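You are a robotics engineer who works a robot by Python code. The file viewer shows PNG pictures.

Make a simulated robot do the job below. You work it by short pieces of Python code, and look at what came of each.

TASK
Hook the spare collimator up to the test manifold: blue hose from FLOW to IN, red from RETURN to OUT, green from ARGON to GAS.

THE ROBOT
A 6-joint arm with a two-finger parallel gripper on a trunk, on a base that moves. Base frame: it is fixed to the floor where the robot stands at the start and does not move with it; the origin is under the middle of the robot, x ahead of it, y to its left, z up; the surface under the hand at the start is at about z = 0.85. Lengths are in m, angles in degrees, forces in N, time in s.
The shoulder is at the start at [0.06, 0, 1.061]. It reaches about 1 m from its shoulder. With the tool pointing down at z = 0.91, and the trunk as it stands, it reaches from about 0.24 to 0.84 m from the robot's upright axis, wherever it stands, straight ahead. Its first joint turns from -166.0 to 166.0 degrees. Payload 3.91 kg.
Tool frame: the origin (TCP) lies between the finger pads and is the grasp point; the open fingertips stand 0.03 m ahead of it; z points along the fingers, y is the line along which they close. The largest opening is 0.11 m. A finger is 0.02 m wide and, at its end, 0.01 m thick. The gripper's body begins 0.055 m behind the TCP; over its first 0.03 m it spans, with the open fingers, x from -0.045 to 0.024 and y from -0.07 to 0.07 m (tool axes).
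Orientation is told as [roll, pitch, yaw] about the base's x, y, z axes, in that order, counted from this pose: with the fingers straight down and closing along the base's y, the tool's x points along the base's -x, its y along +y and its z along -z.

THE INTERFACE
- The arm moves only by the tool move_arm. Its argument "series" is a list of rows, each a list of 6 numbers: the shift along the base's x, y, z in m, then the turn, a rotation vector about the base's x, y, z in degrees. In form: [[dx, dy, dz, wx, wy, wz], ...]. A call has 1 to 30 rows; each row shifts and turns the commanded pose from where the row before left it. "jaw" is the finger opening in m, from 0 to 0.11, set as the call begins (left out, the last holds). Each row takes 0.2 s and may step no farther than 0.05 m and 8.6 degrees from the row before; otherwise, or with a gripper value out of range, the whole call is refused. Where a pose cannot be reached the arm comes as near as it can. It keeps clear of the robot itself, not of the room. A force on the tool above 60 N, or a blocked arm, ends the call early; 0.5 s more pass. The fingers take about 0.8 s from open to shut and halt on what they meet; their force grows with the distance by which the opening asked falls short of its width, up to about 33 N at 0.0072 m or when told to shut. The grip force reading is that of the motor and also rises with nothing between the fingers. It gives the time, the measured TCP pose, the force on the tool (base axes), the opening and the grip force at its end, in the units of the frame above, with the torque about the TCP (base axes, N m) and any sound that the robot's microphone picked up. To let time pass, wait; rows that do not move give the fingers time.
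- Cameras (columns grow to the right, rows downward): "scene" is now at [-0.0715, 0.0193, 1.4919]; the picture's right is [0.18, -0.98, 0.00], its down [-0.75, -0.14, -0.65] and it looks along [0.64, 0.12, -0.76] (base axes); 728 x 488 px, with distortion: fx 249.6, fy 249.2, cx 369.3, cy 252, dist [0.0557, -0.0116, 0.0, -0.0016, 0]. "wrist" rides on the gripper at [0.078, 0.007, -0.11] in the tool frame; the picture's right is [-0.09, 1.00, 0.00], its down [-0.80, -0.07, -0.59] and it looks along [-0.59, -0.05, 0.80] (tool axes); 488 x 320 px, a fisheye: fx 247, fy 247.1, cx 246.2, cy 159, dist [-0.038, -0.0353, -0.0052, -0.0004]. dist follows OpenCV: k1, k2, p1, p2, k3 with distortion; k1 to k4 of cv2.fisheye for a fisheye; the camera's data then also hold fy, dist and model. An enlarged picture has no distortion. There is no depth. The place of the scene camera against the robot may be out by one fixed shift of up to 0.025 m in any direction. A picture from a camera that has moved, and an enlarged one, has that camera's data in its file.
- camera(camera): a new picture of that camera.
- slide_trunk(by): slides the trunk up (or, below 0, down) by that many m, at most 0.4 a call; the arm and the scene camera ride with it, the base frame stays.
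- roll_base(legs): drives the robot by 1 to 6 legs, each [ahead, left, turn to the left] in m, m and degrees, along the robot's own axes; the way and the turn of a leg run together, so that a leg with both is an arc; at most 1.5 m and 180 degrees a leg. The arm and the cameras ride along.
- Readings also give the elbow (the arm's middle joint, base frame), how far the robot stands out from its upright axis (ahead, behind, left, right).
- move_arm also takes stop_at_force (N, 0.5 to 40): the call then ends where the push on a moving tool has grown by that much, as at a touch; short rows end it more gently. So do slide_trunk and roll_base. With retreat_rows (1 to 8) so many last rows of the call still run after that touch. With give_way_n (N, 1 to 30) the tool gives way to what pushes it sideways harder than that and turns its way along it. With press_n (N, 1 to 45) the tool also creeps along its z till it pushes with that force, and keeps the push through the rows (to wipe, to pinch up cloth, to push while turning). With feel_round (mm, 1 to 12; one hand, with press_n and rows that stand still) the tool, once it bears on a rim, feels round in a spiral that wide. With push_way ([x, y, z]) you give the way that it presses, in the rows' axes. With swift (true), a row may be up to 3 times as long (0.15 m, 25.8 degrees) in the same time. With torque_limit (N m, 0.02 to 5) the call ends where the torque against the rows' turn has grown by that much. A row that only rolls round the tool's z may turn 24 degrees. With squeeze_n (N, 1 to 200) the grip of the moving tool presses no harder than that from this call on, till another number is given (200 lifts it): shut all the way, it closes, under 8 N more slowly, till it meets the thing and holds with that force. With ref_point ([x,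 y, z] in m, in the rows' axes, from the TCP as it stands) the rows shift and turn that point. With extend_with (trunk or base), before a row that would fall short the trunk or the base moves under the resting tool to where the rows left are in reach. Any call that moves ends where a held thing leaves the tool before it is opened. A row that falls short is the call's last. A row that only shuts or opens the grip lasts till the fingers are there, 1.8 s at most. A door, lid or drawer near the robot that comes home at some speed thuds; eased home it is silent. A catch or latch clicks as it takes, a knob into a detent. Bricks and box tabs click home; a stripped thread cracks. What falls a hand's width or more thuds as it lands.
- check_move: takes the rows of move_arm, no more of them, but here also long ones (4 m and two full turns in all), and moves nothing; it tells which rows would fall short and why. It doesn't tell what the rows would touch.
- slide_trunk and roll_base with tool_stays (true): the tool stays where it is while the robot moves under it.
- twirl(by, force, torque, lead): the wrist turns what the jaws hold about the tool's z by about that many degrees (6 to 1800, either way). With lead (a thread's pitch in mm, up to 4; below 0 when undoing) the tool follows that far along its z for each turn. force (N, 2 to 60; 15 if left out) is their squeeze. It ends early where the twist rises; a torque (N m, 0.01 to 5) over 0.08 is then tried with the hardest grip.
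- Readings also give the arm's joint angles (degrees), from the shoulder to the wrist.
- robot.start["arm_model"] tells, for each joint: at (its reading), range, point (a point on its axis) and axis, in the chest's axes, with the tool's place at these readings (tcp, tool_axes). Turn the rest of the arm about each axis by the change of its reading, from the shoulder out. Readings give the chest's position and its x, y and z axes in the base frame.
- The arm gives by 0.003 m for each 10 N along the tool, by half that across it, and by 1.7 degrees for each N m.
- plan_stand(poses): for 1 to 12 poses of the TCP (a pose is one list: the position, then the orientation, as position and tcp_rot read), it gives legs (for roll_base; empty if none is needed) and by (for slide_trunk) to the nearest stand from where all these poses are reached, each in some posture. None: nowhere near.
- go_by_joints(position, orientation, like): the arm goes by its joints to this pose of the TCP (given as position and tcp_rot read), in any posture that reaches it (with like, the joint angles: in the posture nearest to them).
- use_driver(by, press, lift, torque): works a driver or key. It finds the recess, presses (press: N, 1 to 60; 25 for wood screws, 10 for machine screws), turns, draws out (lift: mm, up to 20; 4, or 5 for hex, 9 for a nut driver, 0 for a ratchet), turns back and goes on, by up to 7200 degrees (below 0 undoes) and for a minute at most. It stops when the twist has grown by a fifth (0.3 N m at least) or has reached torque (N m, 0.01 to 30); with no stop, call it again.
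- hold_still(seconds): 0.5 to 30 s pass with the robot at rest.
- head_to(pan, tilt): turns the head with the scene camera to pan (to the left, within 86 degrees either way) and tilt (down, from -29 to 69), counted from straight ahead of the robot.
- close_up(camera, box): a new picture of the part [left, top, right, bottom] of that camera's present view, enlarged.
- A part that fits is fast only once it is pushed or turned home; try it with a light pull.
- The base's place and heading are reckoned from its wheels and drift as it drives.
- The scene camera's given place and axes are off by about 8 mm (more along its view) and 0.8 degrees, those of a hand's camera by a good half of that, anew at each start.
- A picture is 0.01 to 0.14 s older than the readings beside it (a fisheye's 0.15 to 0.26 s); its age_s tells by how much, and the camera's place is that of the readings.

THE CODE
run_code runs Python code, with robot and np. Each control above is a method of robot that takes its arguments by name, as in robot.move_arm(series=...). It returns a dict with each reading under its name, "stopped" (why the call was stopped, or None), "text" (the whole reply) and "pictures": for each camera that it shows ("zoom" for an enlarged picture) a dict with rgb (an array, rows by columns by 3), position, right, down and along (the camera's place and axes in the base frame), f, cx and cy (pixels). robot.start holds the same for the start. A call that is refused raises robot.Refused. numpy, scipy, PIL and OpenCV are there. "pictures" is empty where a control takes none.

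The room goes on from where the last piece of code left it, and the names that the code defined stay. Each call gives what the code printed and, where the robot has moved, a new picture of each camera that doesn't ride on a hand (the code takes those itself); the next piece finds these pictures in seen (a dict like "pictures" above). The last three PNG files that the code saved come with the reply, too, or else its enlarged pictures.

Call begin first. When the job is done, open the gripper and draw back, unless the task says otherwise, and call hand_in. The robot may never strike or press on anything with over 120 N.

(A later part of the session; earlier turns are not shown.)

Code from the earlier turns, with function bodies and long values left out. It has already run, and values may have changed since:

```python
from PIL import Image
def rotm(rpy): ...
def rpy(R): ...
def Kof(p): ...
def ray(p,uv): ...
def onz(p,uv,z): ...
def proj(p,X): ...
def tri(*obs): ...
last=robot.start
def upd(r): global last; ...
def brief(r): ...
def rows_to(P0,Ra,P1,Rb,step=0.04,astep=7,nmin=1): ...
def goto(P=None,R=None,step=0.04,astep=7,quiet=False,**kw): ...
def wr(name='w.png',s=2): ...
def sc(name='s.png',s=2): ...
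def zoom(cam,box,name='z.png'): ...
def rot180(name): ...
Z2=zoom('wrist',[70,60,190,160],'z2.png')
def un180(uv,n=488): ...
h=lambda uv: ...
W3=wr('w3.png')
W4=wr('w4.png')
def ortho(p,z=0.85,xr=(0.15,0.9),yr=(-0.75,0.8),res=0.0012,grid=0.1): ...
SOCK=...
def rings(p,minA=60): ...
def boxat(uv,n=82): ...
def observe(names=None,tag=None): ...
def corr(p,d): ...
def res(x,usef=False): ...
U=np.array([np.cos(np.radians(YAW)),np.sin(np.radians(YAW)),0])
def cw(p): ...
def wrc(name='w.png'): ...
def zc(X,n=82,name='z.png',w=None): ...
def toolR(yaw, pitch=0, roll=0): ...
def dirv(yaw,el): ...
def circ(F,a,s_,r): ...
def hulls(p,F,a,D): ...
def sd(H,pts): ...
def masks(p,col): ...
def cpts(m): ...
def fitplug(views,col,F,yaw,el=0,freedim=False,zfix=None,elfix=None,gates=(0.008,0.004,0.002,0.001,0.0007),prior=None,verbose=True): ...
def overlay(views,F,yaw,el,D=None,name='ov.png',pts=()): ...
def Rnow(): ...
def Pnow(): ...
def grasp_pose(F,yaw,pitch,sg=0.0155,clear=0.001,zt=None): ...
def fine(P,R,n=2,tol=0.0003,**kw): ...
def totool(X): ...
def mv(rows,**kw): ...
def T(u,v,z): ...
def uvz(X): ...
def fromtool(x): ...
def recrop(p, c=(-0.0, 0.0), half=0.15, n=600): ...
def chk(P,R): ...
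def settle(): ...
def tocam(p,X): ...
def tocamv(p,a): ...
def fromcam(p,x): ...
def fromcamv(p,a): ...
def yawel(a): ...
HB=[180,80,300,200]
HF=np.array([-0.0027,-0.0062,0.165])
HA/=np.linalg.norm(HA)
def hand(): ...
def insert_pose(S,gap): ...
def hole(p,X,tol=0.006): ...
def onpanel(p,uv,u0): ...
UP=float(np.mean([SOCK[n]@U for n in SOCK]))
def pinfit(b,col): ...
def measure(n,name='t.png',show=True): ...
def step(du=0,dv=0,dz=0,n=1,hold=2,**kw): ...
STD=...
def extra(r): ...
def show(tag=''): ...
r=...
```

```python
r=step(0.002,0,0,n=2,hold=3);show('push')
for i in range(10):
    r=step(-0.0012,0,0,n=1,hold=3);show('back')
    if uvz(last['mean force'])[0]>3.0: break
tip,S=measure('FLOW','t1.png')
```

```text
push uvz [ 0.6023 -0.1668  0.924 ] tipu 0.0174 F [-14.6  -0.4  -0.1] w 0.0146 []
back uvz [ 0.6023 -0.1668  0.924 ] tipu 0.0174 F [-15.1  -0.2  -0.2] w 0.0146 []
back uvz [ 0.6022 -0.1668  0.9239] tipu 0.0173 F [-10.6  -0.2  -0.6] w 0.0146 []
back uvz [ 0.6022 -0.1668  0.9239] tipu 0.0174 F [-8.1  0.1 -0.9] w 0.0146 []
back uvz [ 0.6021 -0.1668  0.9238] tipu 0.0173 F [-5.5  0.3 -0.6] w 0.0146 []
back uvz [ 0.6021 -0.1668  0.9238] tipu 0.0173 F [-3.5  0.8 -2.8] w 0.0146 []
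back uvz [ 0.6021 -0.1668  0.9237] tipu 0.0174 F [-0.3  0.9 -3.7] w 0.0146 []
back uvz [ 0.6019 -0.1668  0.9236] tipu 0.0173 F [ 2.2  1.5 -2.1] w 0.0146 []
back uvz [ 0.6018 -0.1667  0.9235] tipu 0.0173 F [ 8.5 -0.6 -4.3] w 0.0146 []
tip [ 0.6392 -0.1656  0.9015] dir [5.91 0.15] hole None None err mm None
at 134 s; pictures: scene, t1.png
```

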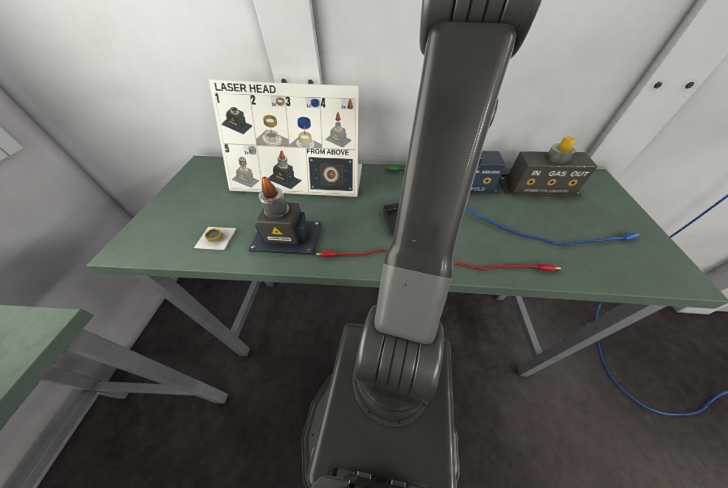

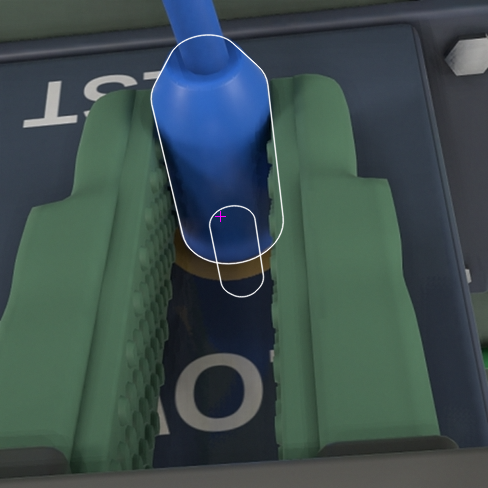

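```python
for i in range(6):
    r=step(0.0012,0,0,n=1,hold=3);show('relax')
    if uvz(last['mean force'])[0]<-1.0: break
r=mv([[0,0,0]]*2,jaw=0.036);show('open')
step(-0.012,0,0.05,n=4,hold=0)
goto(T(0.52,-0.20,1.02),toolR(6,-5));settle()
z=zc(SOCK['FLOW']-U*0.015,82,'t1.png')
goto(T(0.42,-0.45,1.10),toolR(-20,0));settle()
w=wrc();ortho(w,z=0.856,xr=(0.22,0.75),yr=(-0.75,0.25),res=0.001).save('o.png')
```

```text
relax uvz [ 0.6018 -0.1667  0.9235] tipu 0.0173 F [ 6.1 -0.6 -4.3] w 0.0146 []
relax uvz [ 0.6019 -0.1668  0.9236] tipu 0.0173 F [ 3.3  1.  -3.9] w 0.0146 []
relax uvz [ 0.602  -0.1668  0.9238] tipu 0.0173 F [-2.2  1.3 -3.7] w 0.0146 []
open uvz [ 0.602  -0.1667  0.9244] tipu 0.0173 F [-0.2  0.7 -0.9] w 0.0353 []
t 140.7 pos [0.5377, -0.1447, 1.0214] rot [-0.2, -5.3, 6.0] F [-0.8, -0.1, 0.9] T [-0.02, -0.01, 0.01] w 0.0353 gf 0.0 stop None
   joint angles: [9.9, 25.9, 0.0, 79.8, 1.3, 69.2, -16.3]
   joints allow a turn about the tool's z of: [180.0, -150.0]
t 143.9 pos [0.4642, -0.4039, 1.1003] rot [0.0, 0.3, -20.2] F [0.3, -0.1, 0.1] T [0.0, 0.02, -0.02] w 0.0353 gf 0.1 stop None
   joint angles: [38.4, 34.9, 0.0, 53.1, -0.1, 92.2, -18.2]
   joints allow a turn about the tool's z of: [190.0, -150.0]
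at 144 s; pictures: scene, t1.png, w.png, o.png
```

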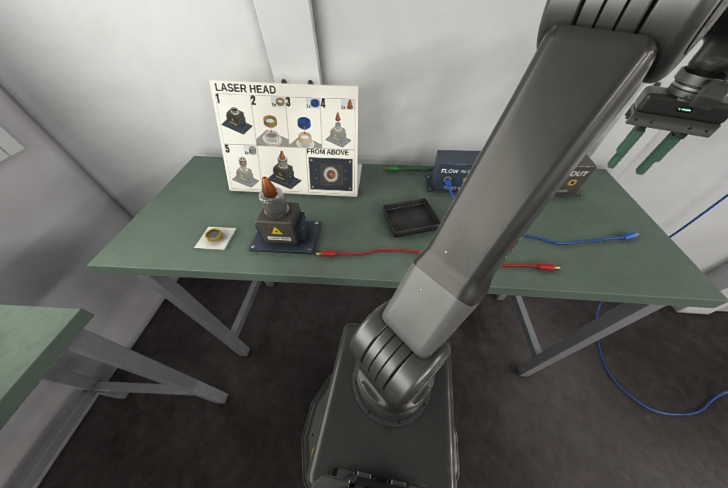

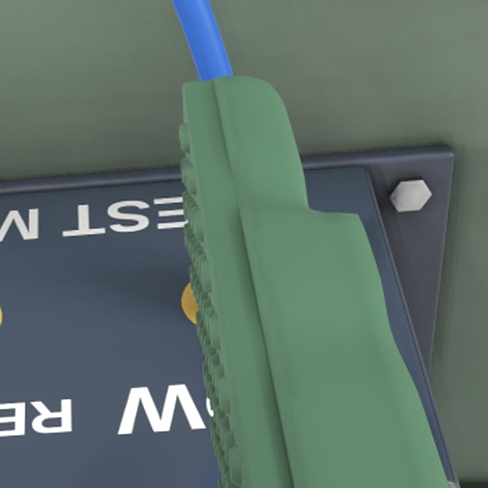

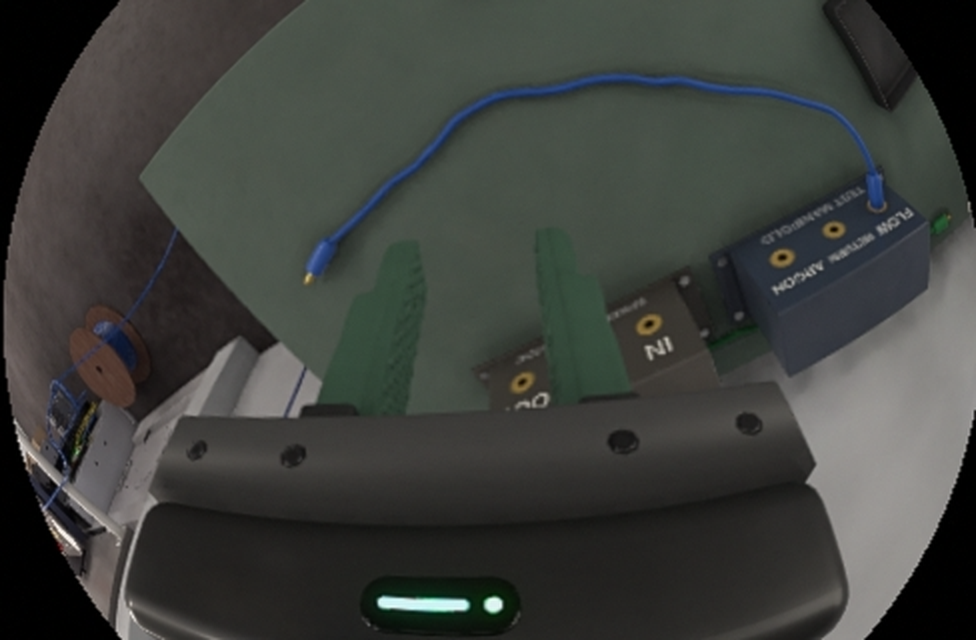

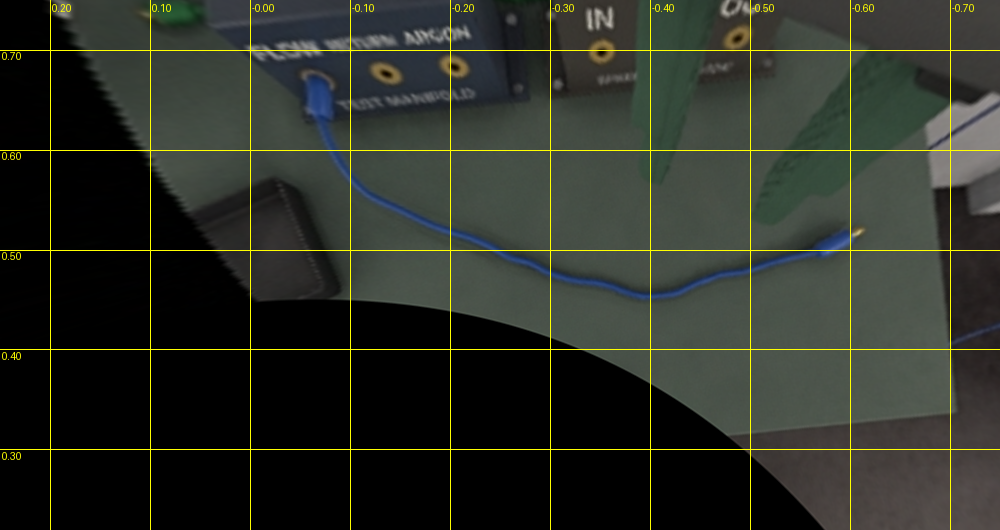

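```python
def locate(col,Fg,yaw,dyaw=45,pitch=-12,hz=0.05,jaw=0.04):
    Fg=np.array([Fg[0],Fg[1],0.859]);mid=Fg-dirv(yaw,0)*0.012
    R1=toolR(yaw+dyaw,0);goto(mid+[0,0,0.085]-dirv(yaw+dyaw,0)*0.02,R1,jaw=0.07,quiet=True);settle()
    b1=zc(mid,100,None)
    P,R=grasp_pose(Fg,yaw,pitch,zt=0.8503)
    goto(P+[0,0,hz],R,jaw=jaw,quiet=True);settle()
    b2=zc(mid,110,None)
    F,y,e,_=fitplug([b1,b2],col,Fg,yaw,0,gates=(0.012,0.008,0.004,0.002,0.001,0.0007))
    overlay([b1,b2],F,y,e);brief(last)
    return F,y,e
def pick(col,F,y,e,pitch=-12,sg=0.0155,jaw=0.036,zt=0.8503,close=True):
    global HF,HA
    P,R=grasp_pose(F,y,pitch,sg=sg,zt=zt,clear=0.0005)
    goto(P+[0,0,0.02],R,step=0.01,jaw=jaw,quiet=True);settle()
    b=zc(F-dirv(y,0)*0.012,120,None)
    F3,y3,e3,_=fitplug([b],col,F,y,e,zfix=F[2],elfix=e,gates=(0.004,0.002,0.001,0.0007))
    P,R=grasp_pose(F3,y3,pitch,sg=sg,zt=zt,clear=0.0005)
    goto(P+[0,0,0.006],R,step=0.005,quiet=True)
    d=P-Pnow();r=mv([d/4]*4+[[0,0,0]],stop_at_force=3);brief(r)
    if r['stopped']: mv([[0,0,0.0007],[0,0,0]])
    settle()
    b4=cw(zoom('wrist',HB,None))
    F4,y4,e4,_=fitplug([b4],col,F3,y3,e,gates=(0.004,0.002,0.001,0.0007));print('in tool',totool(F4))
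    overlay([b4],F4,y4,e4,name='t.png');ims=[np.array(Image.open('t.png'))]
    HF=tocam(b4,F4);HA=tocamv(b4,dirv(y4,e4));print(HF,HA)
    if close:
        r=mv([[0,0,0]]*3,jaw=0.0);brief(r)
        r=mv([[0,0,0.01]]*3+[[0,0,0]]*2);brief(r)
        b=cw(zoom('wrist',HB,None))
        Fx,yx,ex,_=fitplug([b],col,fromcam(b,HF),*yawel(fromcamv(b,HA)),gates=(0.003,0.002,0.001,0.0007,0.0005))
        HF=tocam(b,Fx);HA=tocamv(b,dirv(yx,ex));print(HF,HA,hand())
        overlay([b],Fx,yx,ex,name='t.png');ims.append(np.array(Image.open('t.png')))
    Image.fromarray(np.hstack(ims)).save('t.png')
F,y_,e_=locate('blue',[0.513,-0.598],-62)
```

```text
F [ 0.5145 -0.5952  0.8597] yaw -62.4 el -0.0 rms 0.23 [(373, 119), (380, 96)] 
t 148.9 pos [0.503, -0.5805, 0.9323] rot [0.1, -12.2, -62.0] F [-0.1, 0.2, -0.9] T [0.02, 0.02, 0.02] w 0.0406 gf 0.1 stop None
   mean force: [-0.07, -0.13, -0.5]
   joint angles: [46.7, 57.2, 0.0, 42.0, -3.3, 69.0, 16.2]
at 149 s; pictures: scene, ov.png
```

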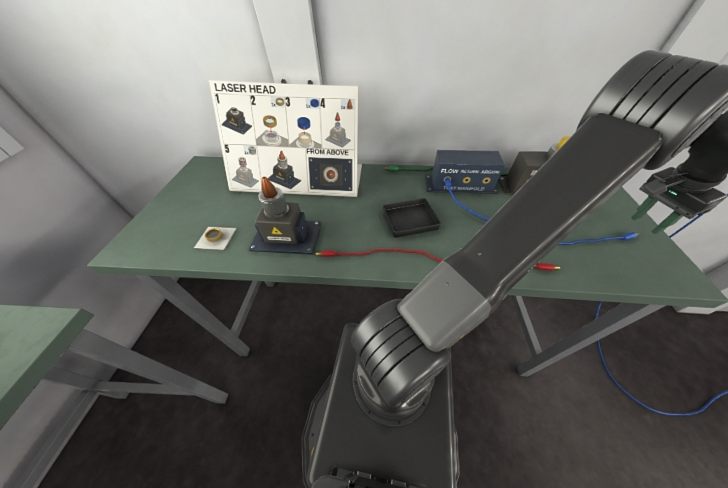

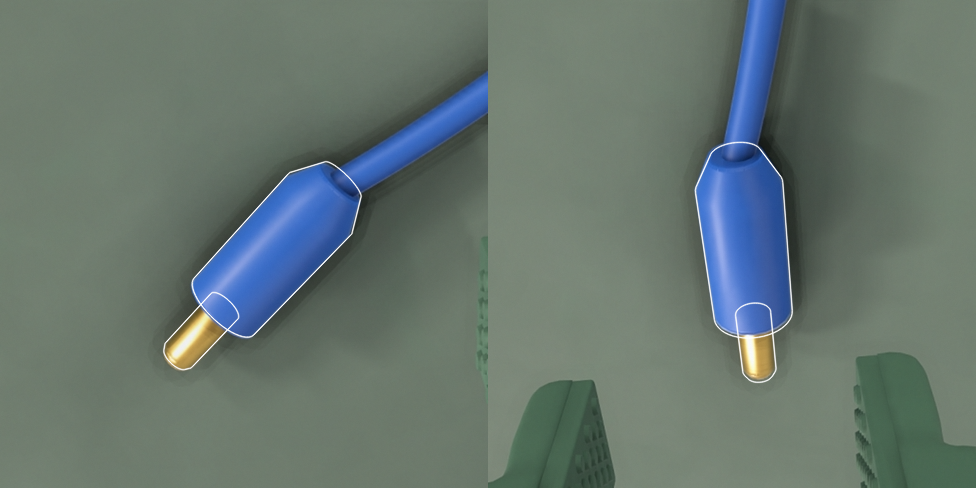

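```python
X,e=tri((cw(Z2),un180((226,111))),(cw(W4),h((376,340))),(cw(W3),h((386,364))));print('cap top',uvz(X),e)
for uv in ((216,146),(174,143),(260,149),(218,163),(214,190),(133,219),(341,180),(83,156)):
    o,d=ray(cw(Z2),un180(uv));print(uv,[uvz(o+d*(u0-o@U)/(d@U)).round(3).tolist() for u0 in (0.622,0.635,X@U)])
```

```text
cap top [ 0.6613 -0.4777  1.0122] [0.4, 1.4, 1.7]
(216, 146) [[0.622, -0.438, 1.017], [0.635, -0.452, 1.003], [0.661, -0.48, 0.976]]
(174, 143) [[0.622, -0.401, 1.027], [0.635, -0.414, 1.014], [0.661, -0.438, 0.987]]
(260, 149) [[0.622, -0.478, 1.006], [0.635, -0.494, 0.992], [0.661, -0.526, 0.963]]
(218, 163) [[0.622, -0.445, 0.999], [0.635, -0.459, 0.984], [0.661, -0.488, 0.955]]
(214, 190) [[0.622, -0.451, 0.97], [0.635, -0.465, 0.954], [0.661, -0.495, 0.922]]
(133, 219) [[0.622, -0.386, 0.953], [0.635, -0.398, 0.937], [0.661, -0.421, 0.903]]
(341, 180) [[0.622, -0.571, 0.954], [0.635, -0.591, 0.937], [0.661, -0.631, 0.904]]
(83, 156) [[0.622, -0.331, 1.029], [0.635, -0.34, 1.016], [0.661, -0.359, 0.99]]
at 149 s; pictures: none, as the robot has not moved
```

```python
pick('blue',F,y_,e_,pitch=-15)
```

```text
F [ 0.5148 -0.5942  0.8597] yaw -62.4 el -0.0 rms 0.12 [(400, 81)] 
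t 152.7 pos [0.5052, -0.5749, 0.8811] rot [0.0, -15.2, -62.4] F [-0.6, 0.1, -0.2] T [-0.04, -0.02, 0.0] w 0.0357 gf 0.0 stop None
   joint angles: [46.0, 58.2, 0.0, 49.5, -5.1, 57.7, 18.6]
   joints allow a turn about the tool's z of: [150.0, -190.0]
F [ 0.515  -0.5947  0.8598] yaw -62.3 el 0.2 rms 0.14 [(416, 73)] 
in tool [-0.0157 -0.0005  0.0265]
[-0.0029 -0.0062  0.1664] [0.0965 0.6153 0.7824]
t 154.4 pos [0.505, -0.5749, 0.8811] rot [0.1, -15.2, -62.9] F [-0.1, 0.1, -0.1] T [0.0, 0.02, 0.0] w 0.0145 gf 33.1 stop None
   mean force: [-0.04, 0.12, -0.1]
   joint angles: [45.9, 58.2, 0.0, 49.4, -5.2, 57.8, 19.1]
   joints allow a turn about the tool's z of: [150.0, -190.0]
t 155.5 pos [0.5052, -0.5751, 0.911] rot [0.1, -15.1, -62.9] F [1.0, -0.1, 0.0] T [-0.01, 0.02, 0.01] w 0.0145 gf 33.4 stop None
   mean force: [-0.55, 0.42, -0.14]
   joint angles: [45.9, 56.4, 0.0, 47.7, -5.0, 61.3, 18.8]
   joints allow a turn about the tool's z of: [150.0, -190.0]
F [ 0.5156 -0.5966  0.8874] yaw -63.0 el 1.2 rms 0.17 [(224, 76)] 
[-0.003  -0.0061  0.1683] [0.0926 0.6297 0.7713] (array([-0.0172, -0.    ,  0.0287]), array([-0.9703, -0.0019,  0.2418]))
at 156 s; pictures: scene, t.png
```

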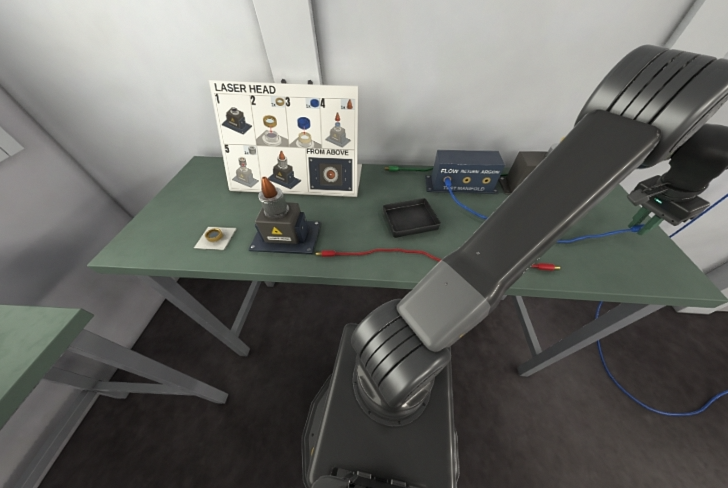

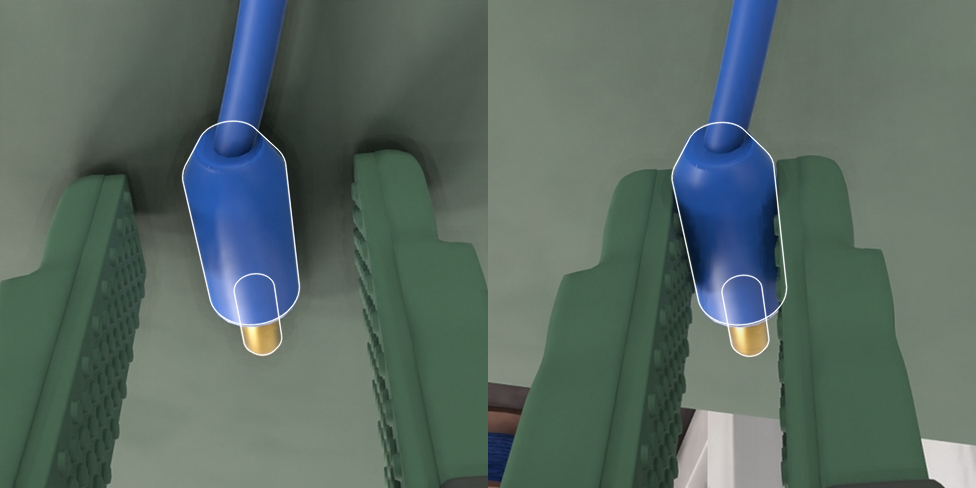

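```python
HF=HF*0.166/HF[2];HA=np.array([0.0955,0.6153,0.7824]);HA/=np.linalg.norm(HA)
def approach(n):
    P,R=insert_pose(SOCK[n],0.025)
    goto(P,R,step=0.01,astep=5);settle()
    tip,S=measure(n,'t1.png')
    assert S is not None and np.abs(S-tip)[1:].max()<0.008
    step(S[0]-tip[0]-0.011,S[1]-tip[1],S[2]-tip[2],n=3);settle()
    tip,S=measure(n,'t1.png')
    assert S is not None
    step(S[0]-tip[0]-0.006,S[1]-tip[1],S[2]-tip[2],n=2);settle()
    tip,S=measure(n,'t2.png');show()
    return tip,S
goto(T(0.49,-0.55,0.94),toolR(-30,-15),step=0.015,astep=5)
goto(T(0.53,-0.44,0.94),toolR(0,-15),step=0.015,astep=5)
tip,S=approach('IN');w=wrc()
```

```text
t 157.3 pos [0.5421, -0.4963, 0.9401] rot [0.0, -15.2, -29.9] F [0.4, -0.5, 0.3] T [-0.03, -0.02, 0.02] w 0.0145 gf 33.2 stop None
   joint angles: [41.3, 50.2, 0.0, 53.4, 3.3, 61.5, -12.6]
   joints allow a turn about the tool's z of: [180.0, -160.0]
t 159.3 pos [0.5725, -0.3859, 0.9403] rot [0.3, -15.0, 0.2] F [0.0, 0.6, -0.6] T [-0.02, 0.01, 0.05] w 0.0145 gf 32.9 stop None
   joint angles: [33.9, 44.8, 0.0, 62.1, 9.8, 60.9, -38.0]
   joints allow a turn about the tool's z of: [210.0, -130.0]
t 160.7 pos [0.5997, -0.3583, 0.9242] rot [0.1, -15.1, 5.5] F [-1.3, -0.1, -0.4] T [-0.01, 0.02, -0.03] w 0.0145 gf 33.6 stop None
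   joint angles: [30.7, 46.7, 0.0, 61.5, 10.3, 59.9, -40.6]
   joints allow a turn about the tool's z of: [210.0, -130.0]
tip [ 0.5969 -0.417   0.9011] dir [5.64 0.06] hole [ 0.6222 -0.4164  0.9022] (np.float64(0.0109), 0.698) err mm [25.25  0.57  1.06]
tip [ 0.6117 -0.4151  0.9025] dir [5.68 0.  ] hole [ 0.6222 -0.4157  0.9032] (np.float64(0.0084), 0.997) err mm [10.5 -0.6  0.7]
tip [ 0.6171 -0.4173  0.9034] dir [5.66 0.04] hole [ 0.6222 -0.417   0.904 ] (np.float64(0.0089), 0.774) err mm [5.04 0.27 0.5 ]
 uvz [ 0.5789 -0.4163  0.9263] tipu -0.0050 F [ 0.1  0.  -0.3] w 0.0145 []
at 164 s; pictures: scene, t1.png, t2.png, w.png
```

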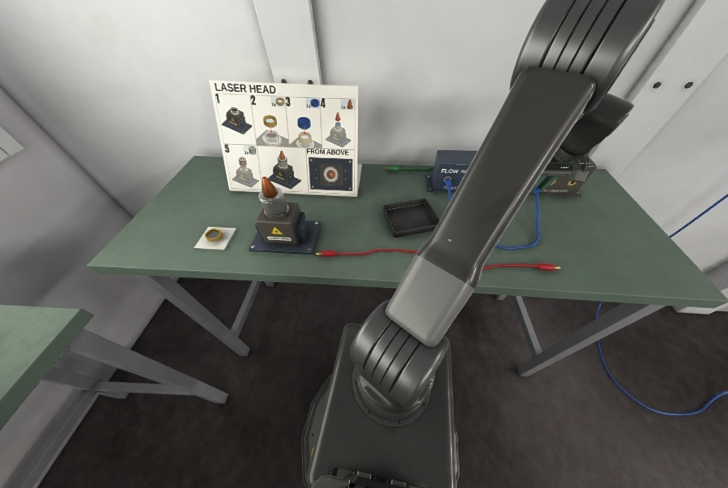

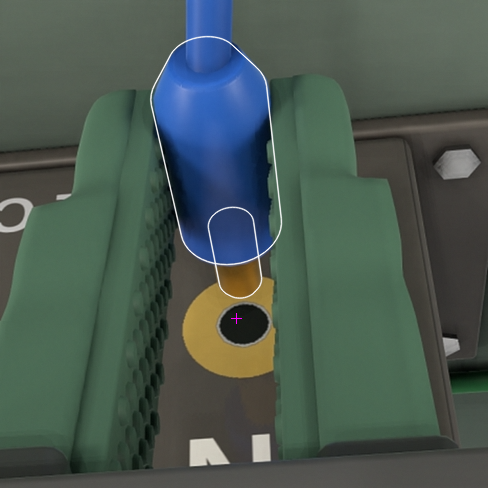

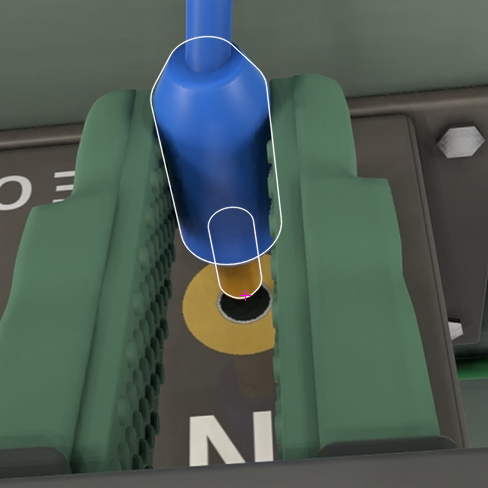

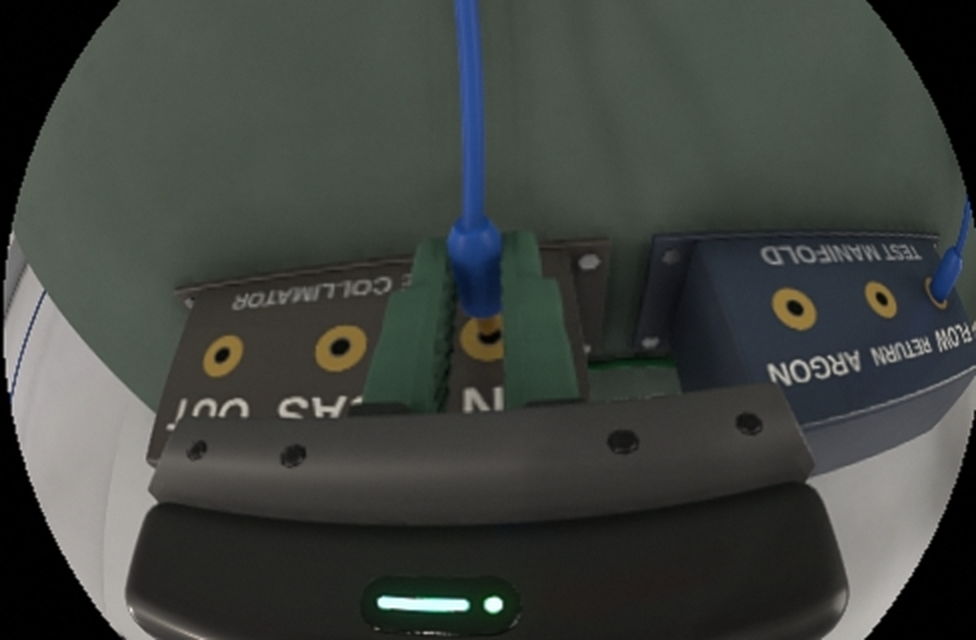

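```python
r=step(0.011,0,0,n=11,hold=0,stop_at_force=5);show();settle();show()
tip,S=measure('IN','t1.png')
```

```text
uvz [ 0.5877 -0.4165  0.9246] tipu 0.0038 F [-3.1  0.3 -2.1] w 0.0145 []
 uvz [ 0.5881 -0.4167  0.9244] tipu 0.0041 F [-3.1  0.1 -2.3] w 0.0145 []
tip [ 0.6269 -0.4162  0.9005] dir [ 5.64 -0.29] hole None None err mm None
at 167 s; pictures: scene, t1.png
```

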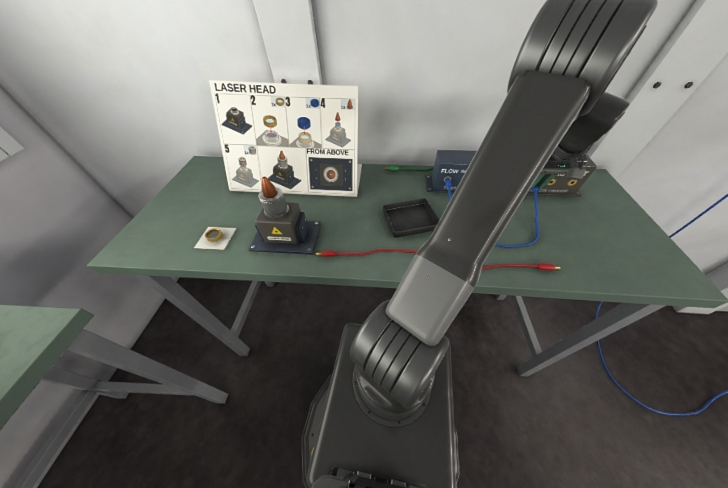

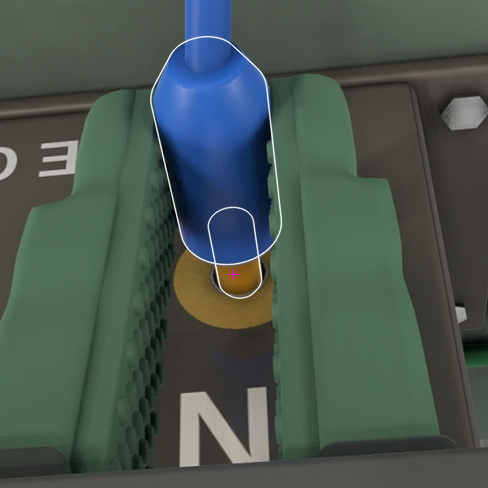

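```python
def Fu(): return uvz(last.get('mean force',last['ft_force']))
def seat(n):
    snapped=False
    for i in range(12):
        f=Fu();cz=np.clip(f[2]*0.00025,-0.0007,0.0007) if abs(f[2])>1.5 else 0;cv_=np.clip(f[1]*0.00025,-0.0007,0.0007) if abs(f[1])>1.5 else 0
        r=step(0.0025,cv_,cz,n=2,hold=2,stop_at_force=15);show()
        if any('snap' in e for e in extra(r)): snapped=True;break
        if r['stopped'] or Fu()[0]<-26: break
    print('snapped',snapped)
    if snapped and Fu()[0]>-12: step(0.002,0,0,n=2,hold=3);show('home')
    measure(n,'t1.png')
    return snapped
def tug(n):
    for i in range(14):
        step(-0.0012,0,0,n=1,hold=3);show('back')
        if Fu()[0]>2.5: break
    measure(n,'t2.png')
    for i in range(8):
        step(0.0012,0,0,n=1,hold=3);show('relax')
        if Fu()[0]<-1.0: break
if seat('IN'): tug('IN')
```

```text
uvz [ 0.5896 -0.4167  0.9238] tipu 0.0056 F [-3.7 -0.1 -3. ] w 0.0145 []
 uvz [ 0.5925 -0.4167  0.9241] tipu 0.0086 F [-3.7  1.3 -1.8] w 0.0145 []
 uvz [ 0.5947 -0.4157  0.9243] tipu 0.0108 F [-5.2  2.4  0.2] w 0.0145 []
 uvz [ 0.5949 -0.4167  0.9234] tipu 0.0110 F [-7.6  0.7  0.9] w 0.0145 []
 uvz [ 0.5969 -0.4167  0.9232] tipu 0.0128 F [-11.4   0.7   0.3] w 0.0145 []
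 uvz [ 0.6001 -0.4164  0.9232] tipu 0.0159 F [-10.2  -0.7  -0.5] w 0.0145 []
 uvz [ 0.6016 -0.4167  0.9236] tipu 0.0173 F [-11.5  -0.5   0.4] w 0.0145 ['heard: snap']
snapped True
home uvz [ 0.6018 -0.4168  0.9237] tipu 0.0175 F [-15.4  -0.7  -1.7] w 0.0145 []
tip [ 0.6398 -0.4162  0.9012] dir [ 5.72 -0.98] hole None None err mm None
back uvz [ 0.6017 -0.4168  0.9237] tipu 0.0175 F [-13.6  -0.8  -0.6] w 0.0145 []
back uvz [ 0.6017 -0.4168  0.9236] tipu 0.0175 F [-11.8  -0.2  -0.4] w 0.0145 []
back uvz [ 0.6016 -0.4168  0.9235] tipu 0.0174 F [-9.1 -0.3 -0.1] w 0.0145 []
back uvz [ 0.6016 -0.4168  0.9235] tipu 0.0174 F [-7.1 -0.2 -0.6] w 0.0145 []
back uvz [ 0.6015 -0.4168  0.9234] tipu 0.0174 F [-4.9  0.8  0. ] w 0.0145 []
back uvz [ 0.6015 -0.4168  0.9234] tipu 0.0175 F [-0.4 -0.2 -2.5] w 0.0145 []
back uvz [ 0.6014 -0.4168  0.9233] tipu 0.0174 F [ 3.9 -0.2 -3.3] w 0.0145 []
tip [ 0.6399 -0.4156  0.9011] dir [ 5.72 -0.14] hole None None err mm None
relax uvz [ 0.6014 -0.4168  0.9233] tipu 0.0174 F [ 1.3  0.8 -2.8] w 0.0145 []
relax uvz [ 0.6014 -0.4168  0.9233] tipu 0.0174 F [-2.1  0.9  0.1] w 0.0145 []
at 183 s; pictures: scene, t1.png, t2.png
```

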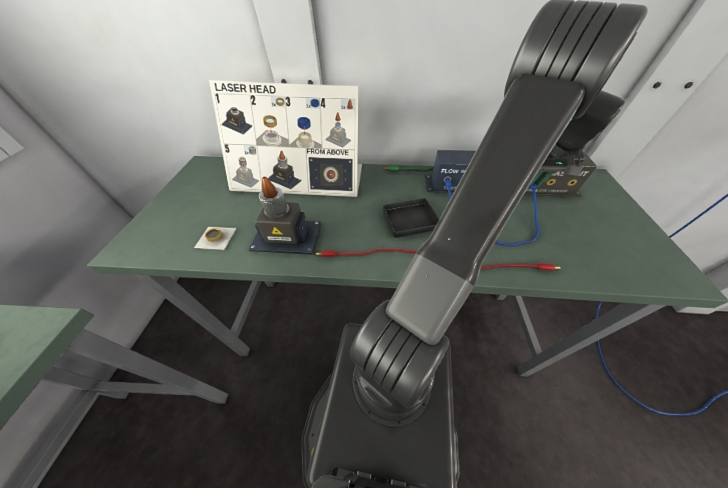

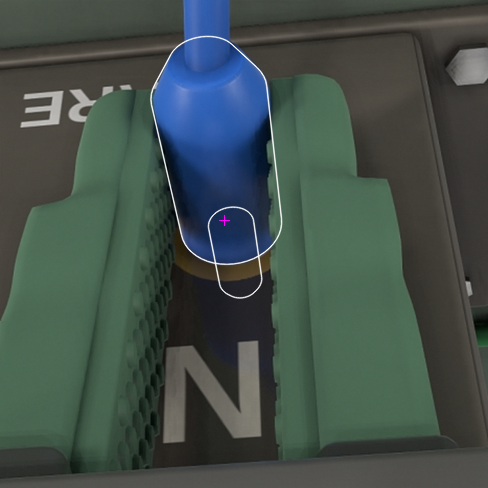

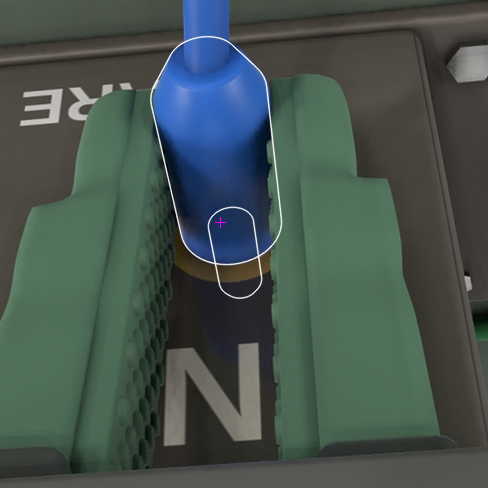

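```python
def letgo():
    r=mv([[0,0,0]]*2,jaw=0.036);show('open')
    step(-0.012,0,0.05,n=4,hold=0);step(-0.03,0,0.04,n=2,hold=0)
letgo()
goto(T(0.33,-0.22,1.17),toolR(6,0),jaw=0.11);settle()
w=wrc();ortho(w,z=0.856,xr=(0.22,0.75),yr=(-0.75,0.35),res=0.001).save('o.png')
```

```text
open uvz [ 0.6029 -0.4158  0.9226] tipu 0.0189 F [-1.2  0.3 -0.1] w 0.0353 []
t 189.4 pos [0.3501, -0.1866, 1.169] rot [0.2, -0.3, 5.8] F [-0.1, 0.9, -0.9] T [-0.04, 0.0, 0.01] w 0.1098 gf 0.0 stop None
   joint angles: [21.9, 3.2, 0.0, 82.0, 0.3, 94.5, -27.7]
   joints allow a turn about the tool's z of: [200.0, -140.0]
at 190 s; pictures: scene, w.png, o.png
```

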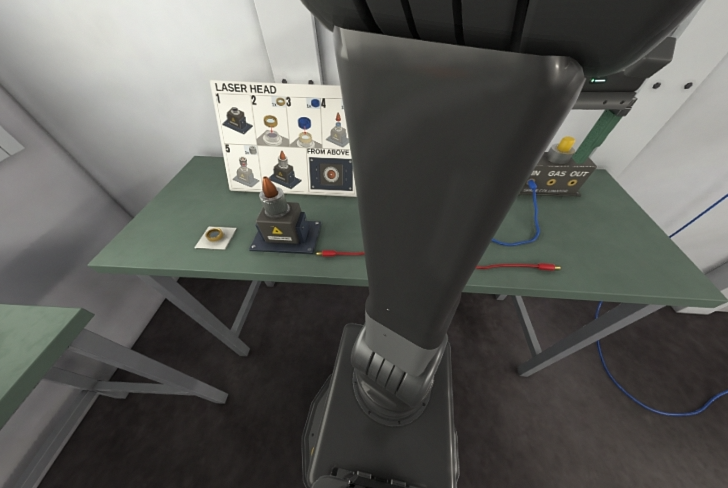

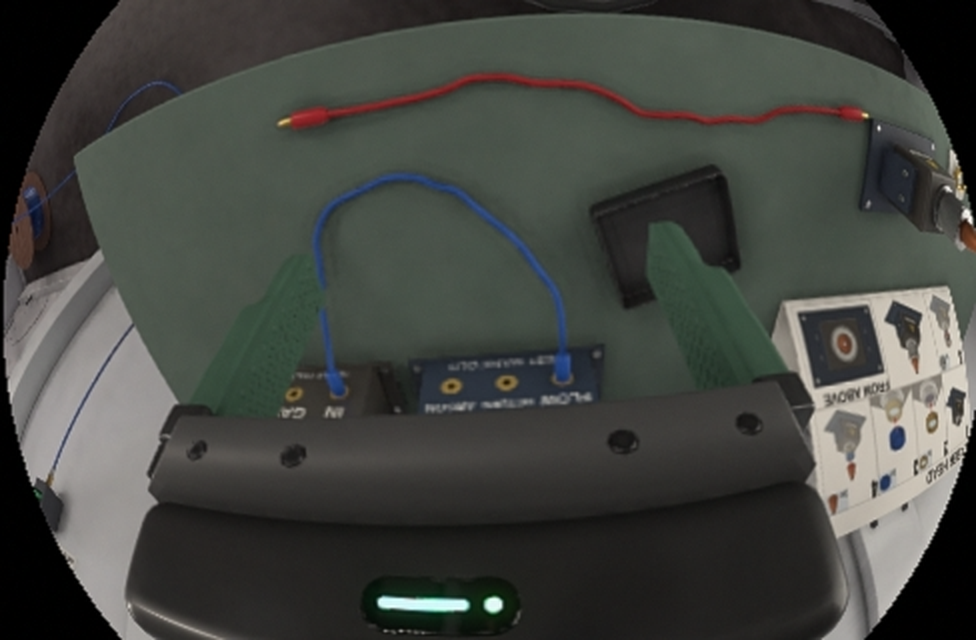

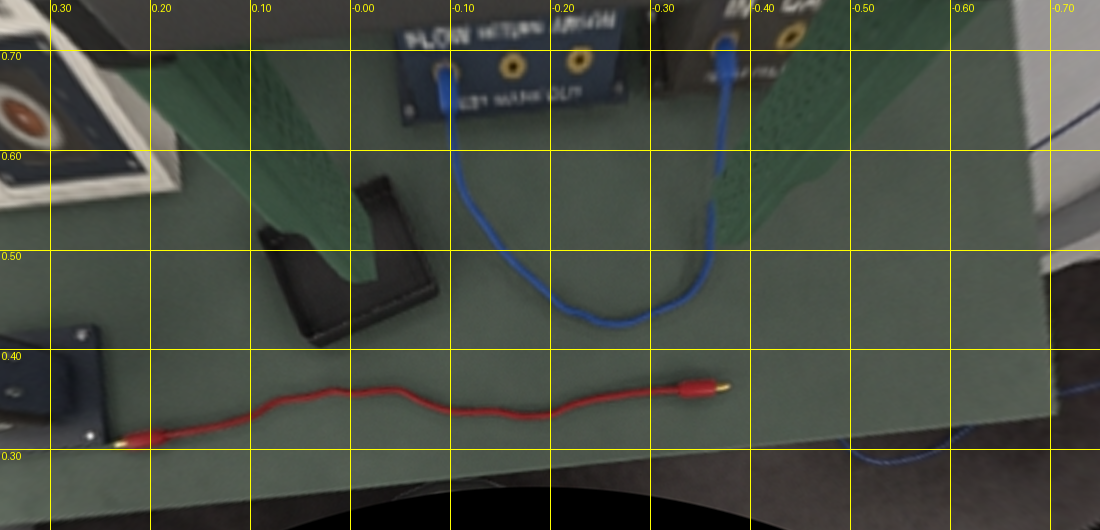

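```python
F,y_,e_=locate('red',[0.361,-0.364],-85,dyaw=45,pitch=-15)
```

```text
F [ 0.3632 -0.359   0.8605] yaw -86.0 el -0.1 rms 0.17 [(369, 118), (426, 94)] 
t 195.2 pos [0.3578, -0.342, 0.9327] rot [0.0, -14.4, -84.9] F [0.2, 0.0, 0.0] T [0.0, 0.0, 0.01] w 0.0397 gf 0.0 stop None
   mean force: [0.04, 0.09, -0.04]
   joint angles: [36.1, 25.3, 0.0, 101.4, -15.6, 44.6, 59.2]
at 195 s; pictures: scene, ov.png
```

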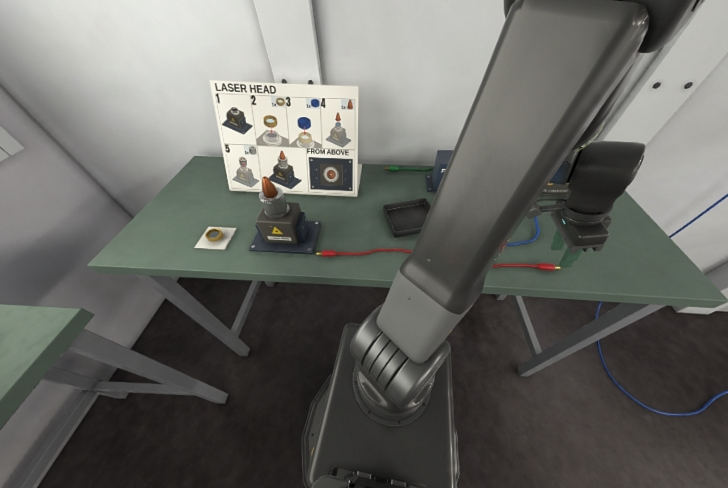

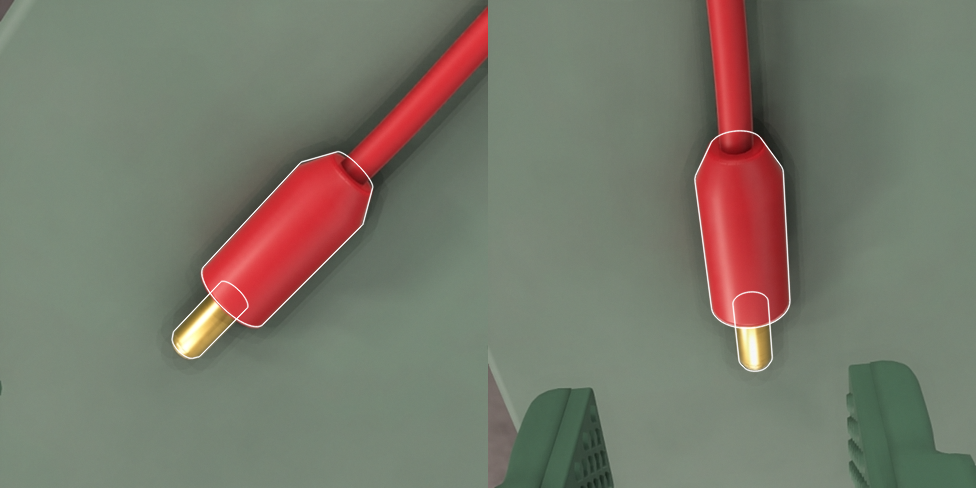

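```python
pick('red',F,y_,e_,pitch=-15)
assert 0.012<last['width']<0.017
goto(T(0.36,-0.52,0.905),toolR(-68,-15),step=0.015)
goto(T(0.45,-0.625,0.895),toolR(-50,-15),step=0.015)
z=zoom('scene',[330,170,650,310],'z.png')
```

```text
F [ 0.3639 -0.3572  0.8605] yaw -86.1 el -0.1 rms 0.11 [(410, 78)] 
t 199.0 pos [0.361, -0.3371, 0.883] rot [0.0, -15.3, -86.4] F [0.8, 0.8, 0.1] T [0.0, 0.01, -0.03] w 0.0361 gf 0.1 stop None
   joint angles: [34.8, 30.5, 0.0, 105.7, -20.7, 35.9, 67.6]
   joints allow a turn about the tool's z of: [100.0, -240.0]
F [ 0.3636 -0.3605  0.8591] yaw -86.1 el 0.1 rms 0.14 [(428, 71)] 
in tool [-0.0164  0.0012  0.0293]
[-0.002  -0.0052  0.168 ] [0.099  0.6135 0.7835]
t 200.7 pos [0.3614, -0.3368, 0.8828] rot [-0.1, -15.3, -86.4] F [0.7, -0.7, 0.6] T [-0.01, -0.03, 0.01] w 0.0142 gf 33.6 stop None
   mean force: [0.41, 0.06, 0.67]
   joint angles: [34.8, 30.6, 0.0, 105.7, -20.7, 35.9, 67.6]
   joints allow a turn about the tool's z of: [100.0, -240.0]
t 201.8 pos [0.3608, -0.3346, 0.9124] rot [-0.1, -15.2, -86.4] F [0.4, -1.5, 0.3] T [0.02, 0.02, 0.01] w 0.0142 gf 33.0 stop None
   mean force: [-0.06, 0.0, 0.09]
   joint angles: [34.6, 27.1, 0.0, 103.8, -18.4, 41.0, 64.9]
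   joints allow a turn about the tool's z of: [100.0, -230.0]
F [ 0.3639 -0.3617  0.8879] yaw -86.1 el 0.9 rms 0.21 [(284, 73)] 
[-0.0026 -0.0048  0.1707] [0.1007 0.6263 0.773 ] (array([-0.0197,  0.0001,  0.0297]), array([-0.9695,  0.0064,  0.2452]))
t 204.5 pos [0.4123, -0.4822, 0.9056] rot [0.0, -14.7, -68.0] F [0.2, -0.4, -1.1] T [-0.01, 0.02, 0.02] w 0.0142 gf 32.9 stop None
   joint angles: [45.7, 41.6, 0.0, 77.9, -7.6, 46.9, 26.7]
   joints allow a turn about the tool's z of: [140.0, -200.0]
t 206.9 pos [0.5106, -0.576, 0.8914] rot [0.0, -15.1, -50.1] F [-0.1, 0.2, -0.2] T [0.0, -0.01, -0.03] w 0.0142 gf 32.9 stop None
   joint angles: [46.5, 57.8, 0.0, 47.6, -1.3, 59.3, 4.2]
   joints allow a turn about the tool's z of: [160.0, -170.0]
at 207 s; pictures: scene, t.png, z.png
```

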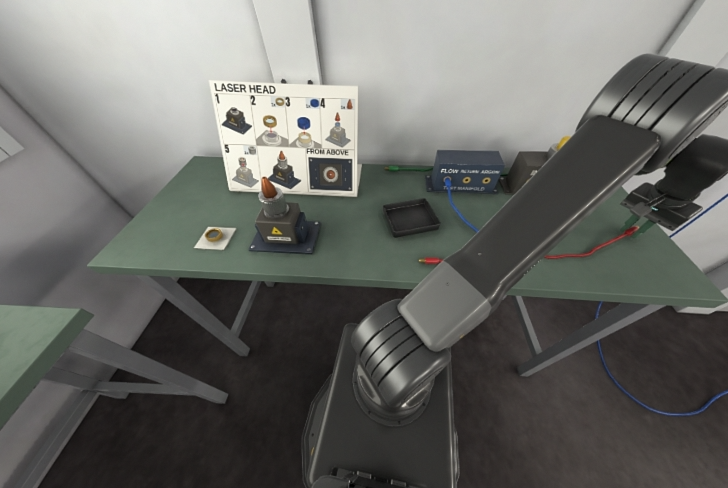

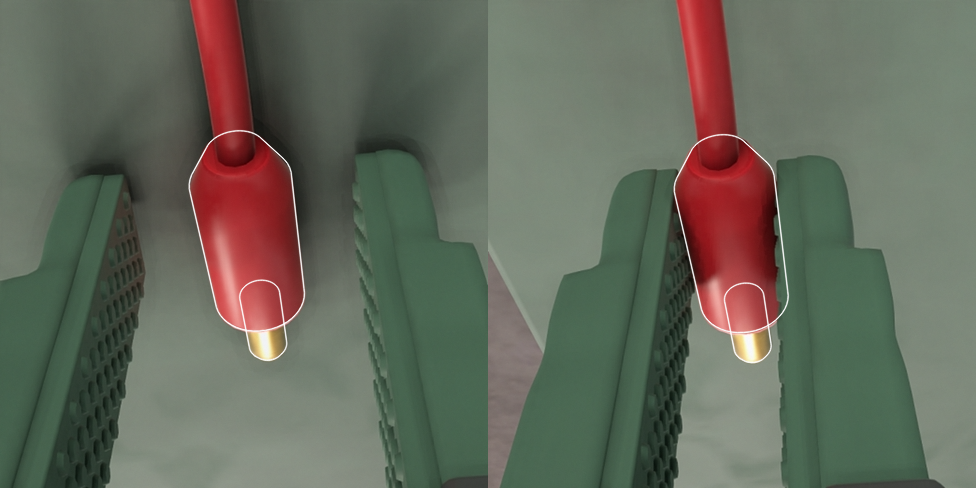

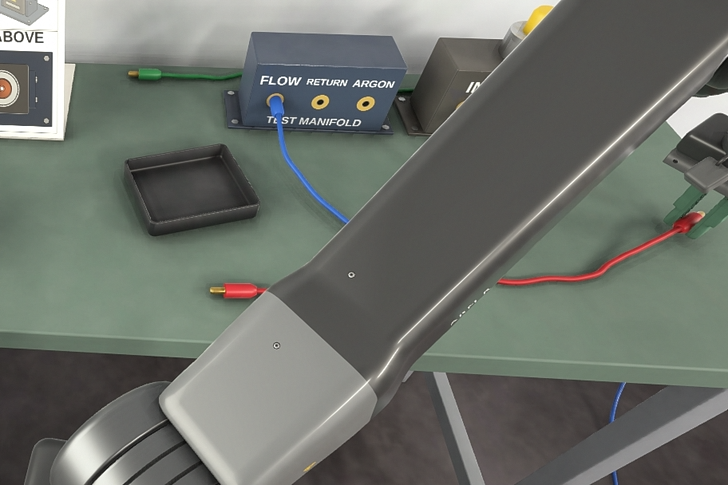

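```python
def putdown():
    r=mv([[0,0,-0.002]]*int(np.ceil((Pnow()[2]-0.877)/0.002)),stop_at_force=2.5);brief(r)
    r=mv([[0,0,0.0005],[0,0,0]],jaw=0.036)
    r=mv([[0,0,0.02]]*5)
putdown()
goto([0.35,-0.14,1.05],toolR(50,0),jaw=0.08);settle()
w=wrc();ortho(w,z=0.858,xr=(0.2,0.6),yr=(-0.45,0.1),res=0.0006,grid=0.05).save('o.png')
```

```text
t 209.0 pos [0.5105, -0.5758, 0.8808] rot [0.0, -15.1, -50.1] F [-0.3, 0.7, 1.1] T [-0.03, -0.03, 0.0] w 0.0142 gf 32.9 stop stopped in row 8: the force on the tool changed by as much as was asked; the commanded pose now lies on the row's line, as far along as the tool got
   joint angles: [46.5, 58.6, 0.0, 47.9, -1.3, 58.2, 4.2]
   joints allow a turn about the tool's z of: [160.0, -170.0]
   stopped in row 8: the force on the tool changed by as much as was asked; the commanded pose now lies on the row's line, as far along as the tool got
t 215.4 pos [0.3489, -0.1395, 1.0527] rot [0.2, -0.1, 50.1] F [-0.9, 0.4, -0.1] T [0.0, 0.0, 0.0] w 0.0801 gf 0.0 stop None
   joint angles: [14.2, 3.8, 0.0, 100.5, 0.1, 75.8, -64.3]
   joints allow a turn about the tool's z of: [230.0, -100.0]
at 216 s; pictures: scene, w.png, o.png
```

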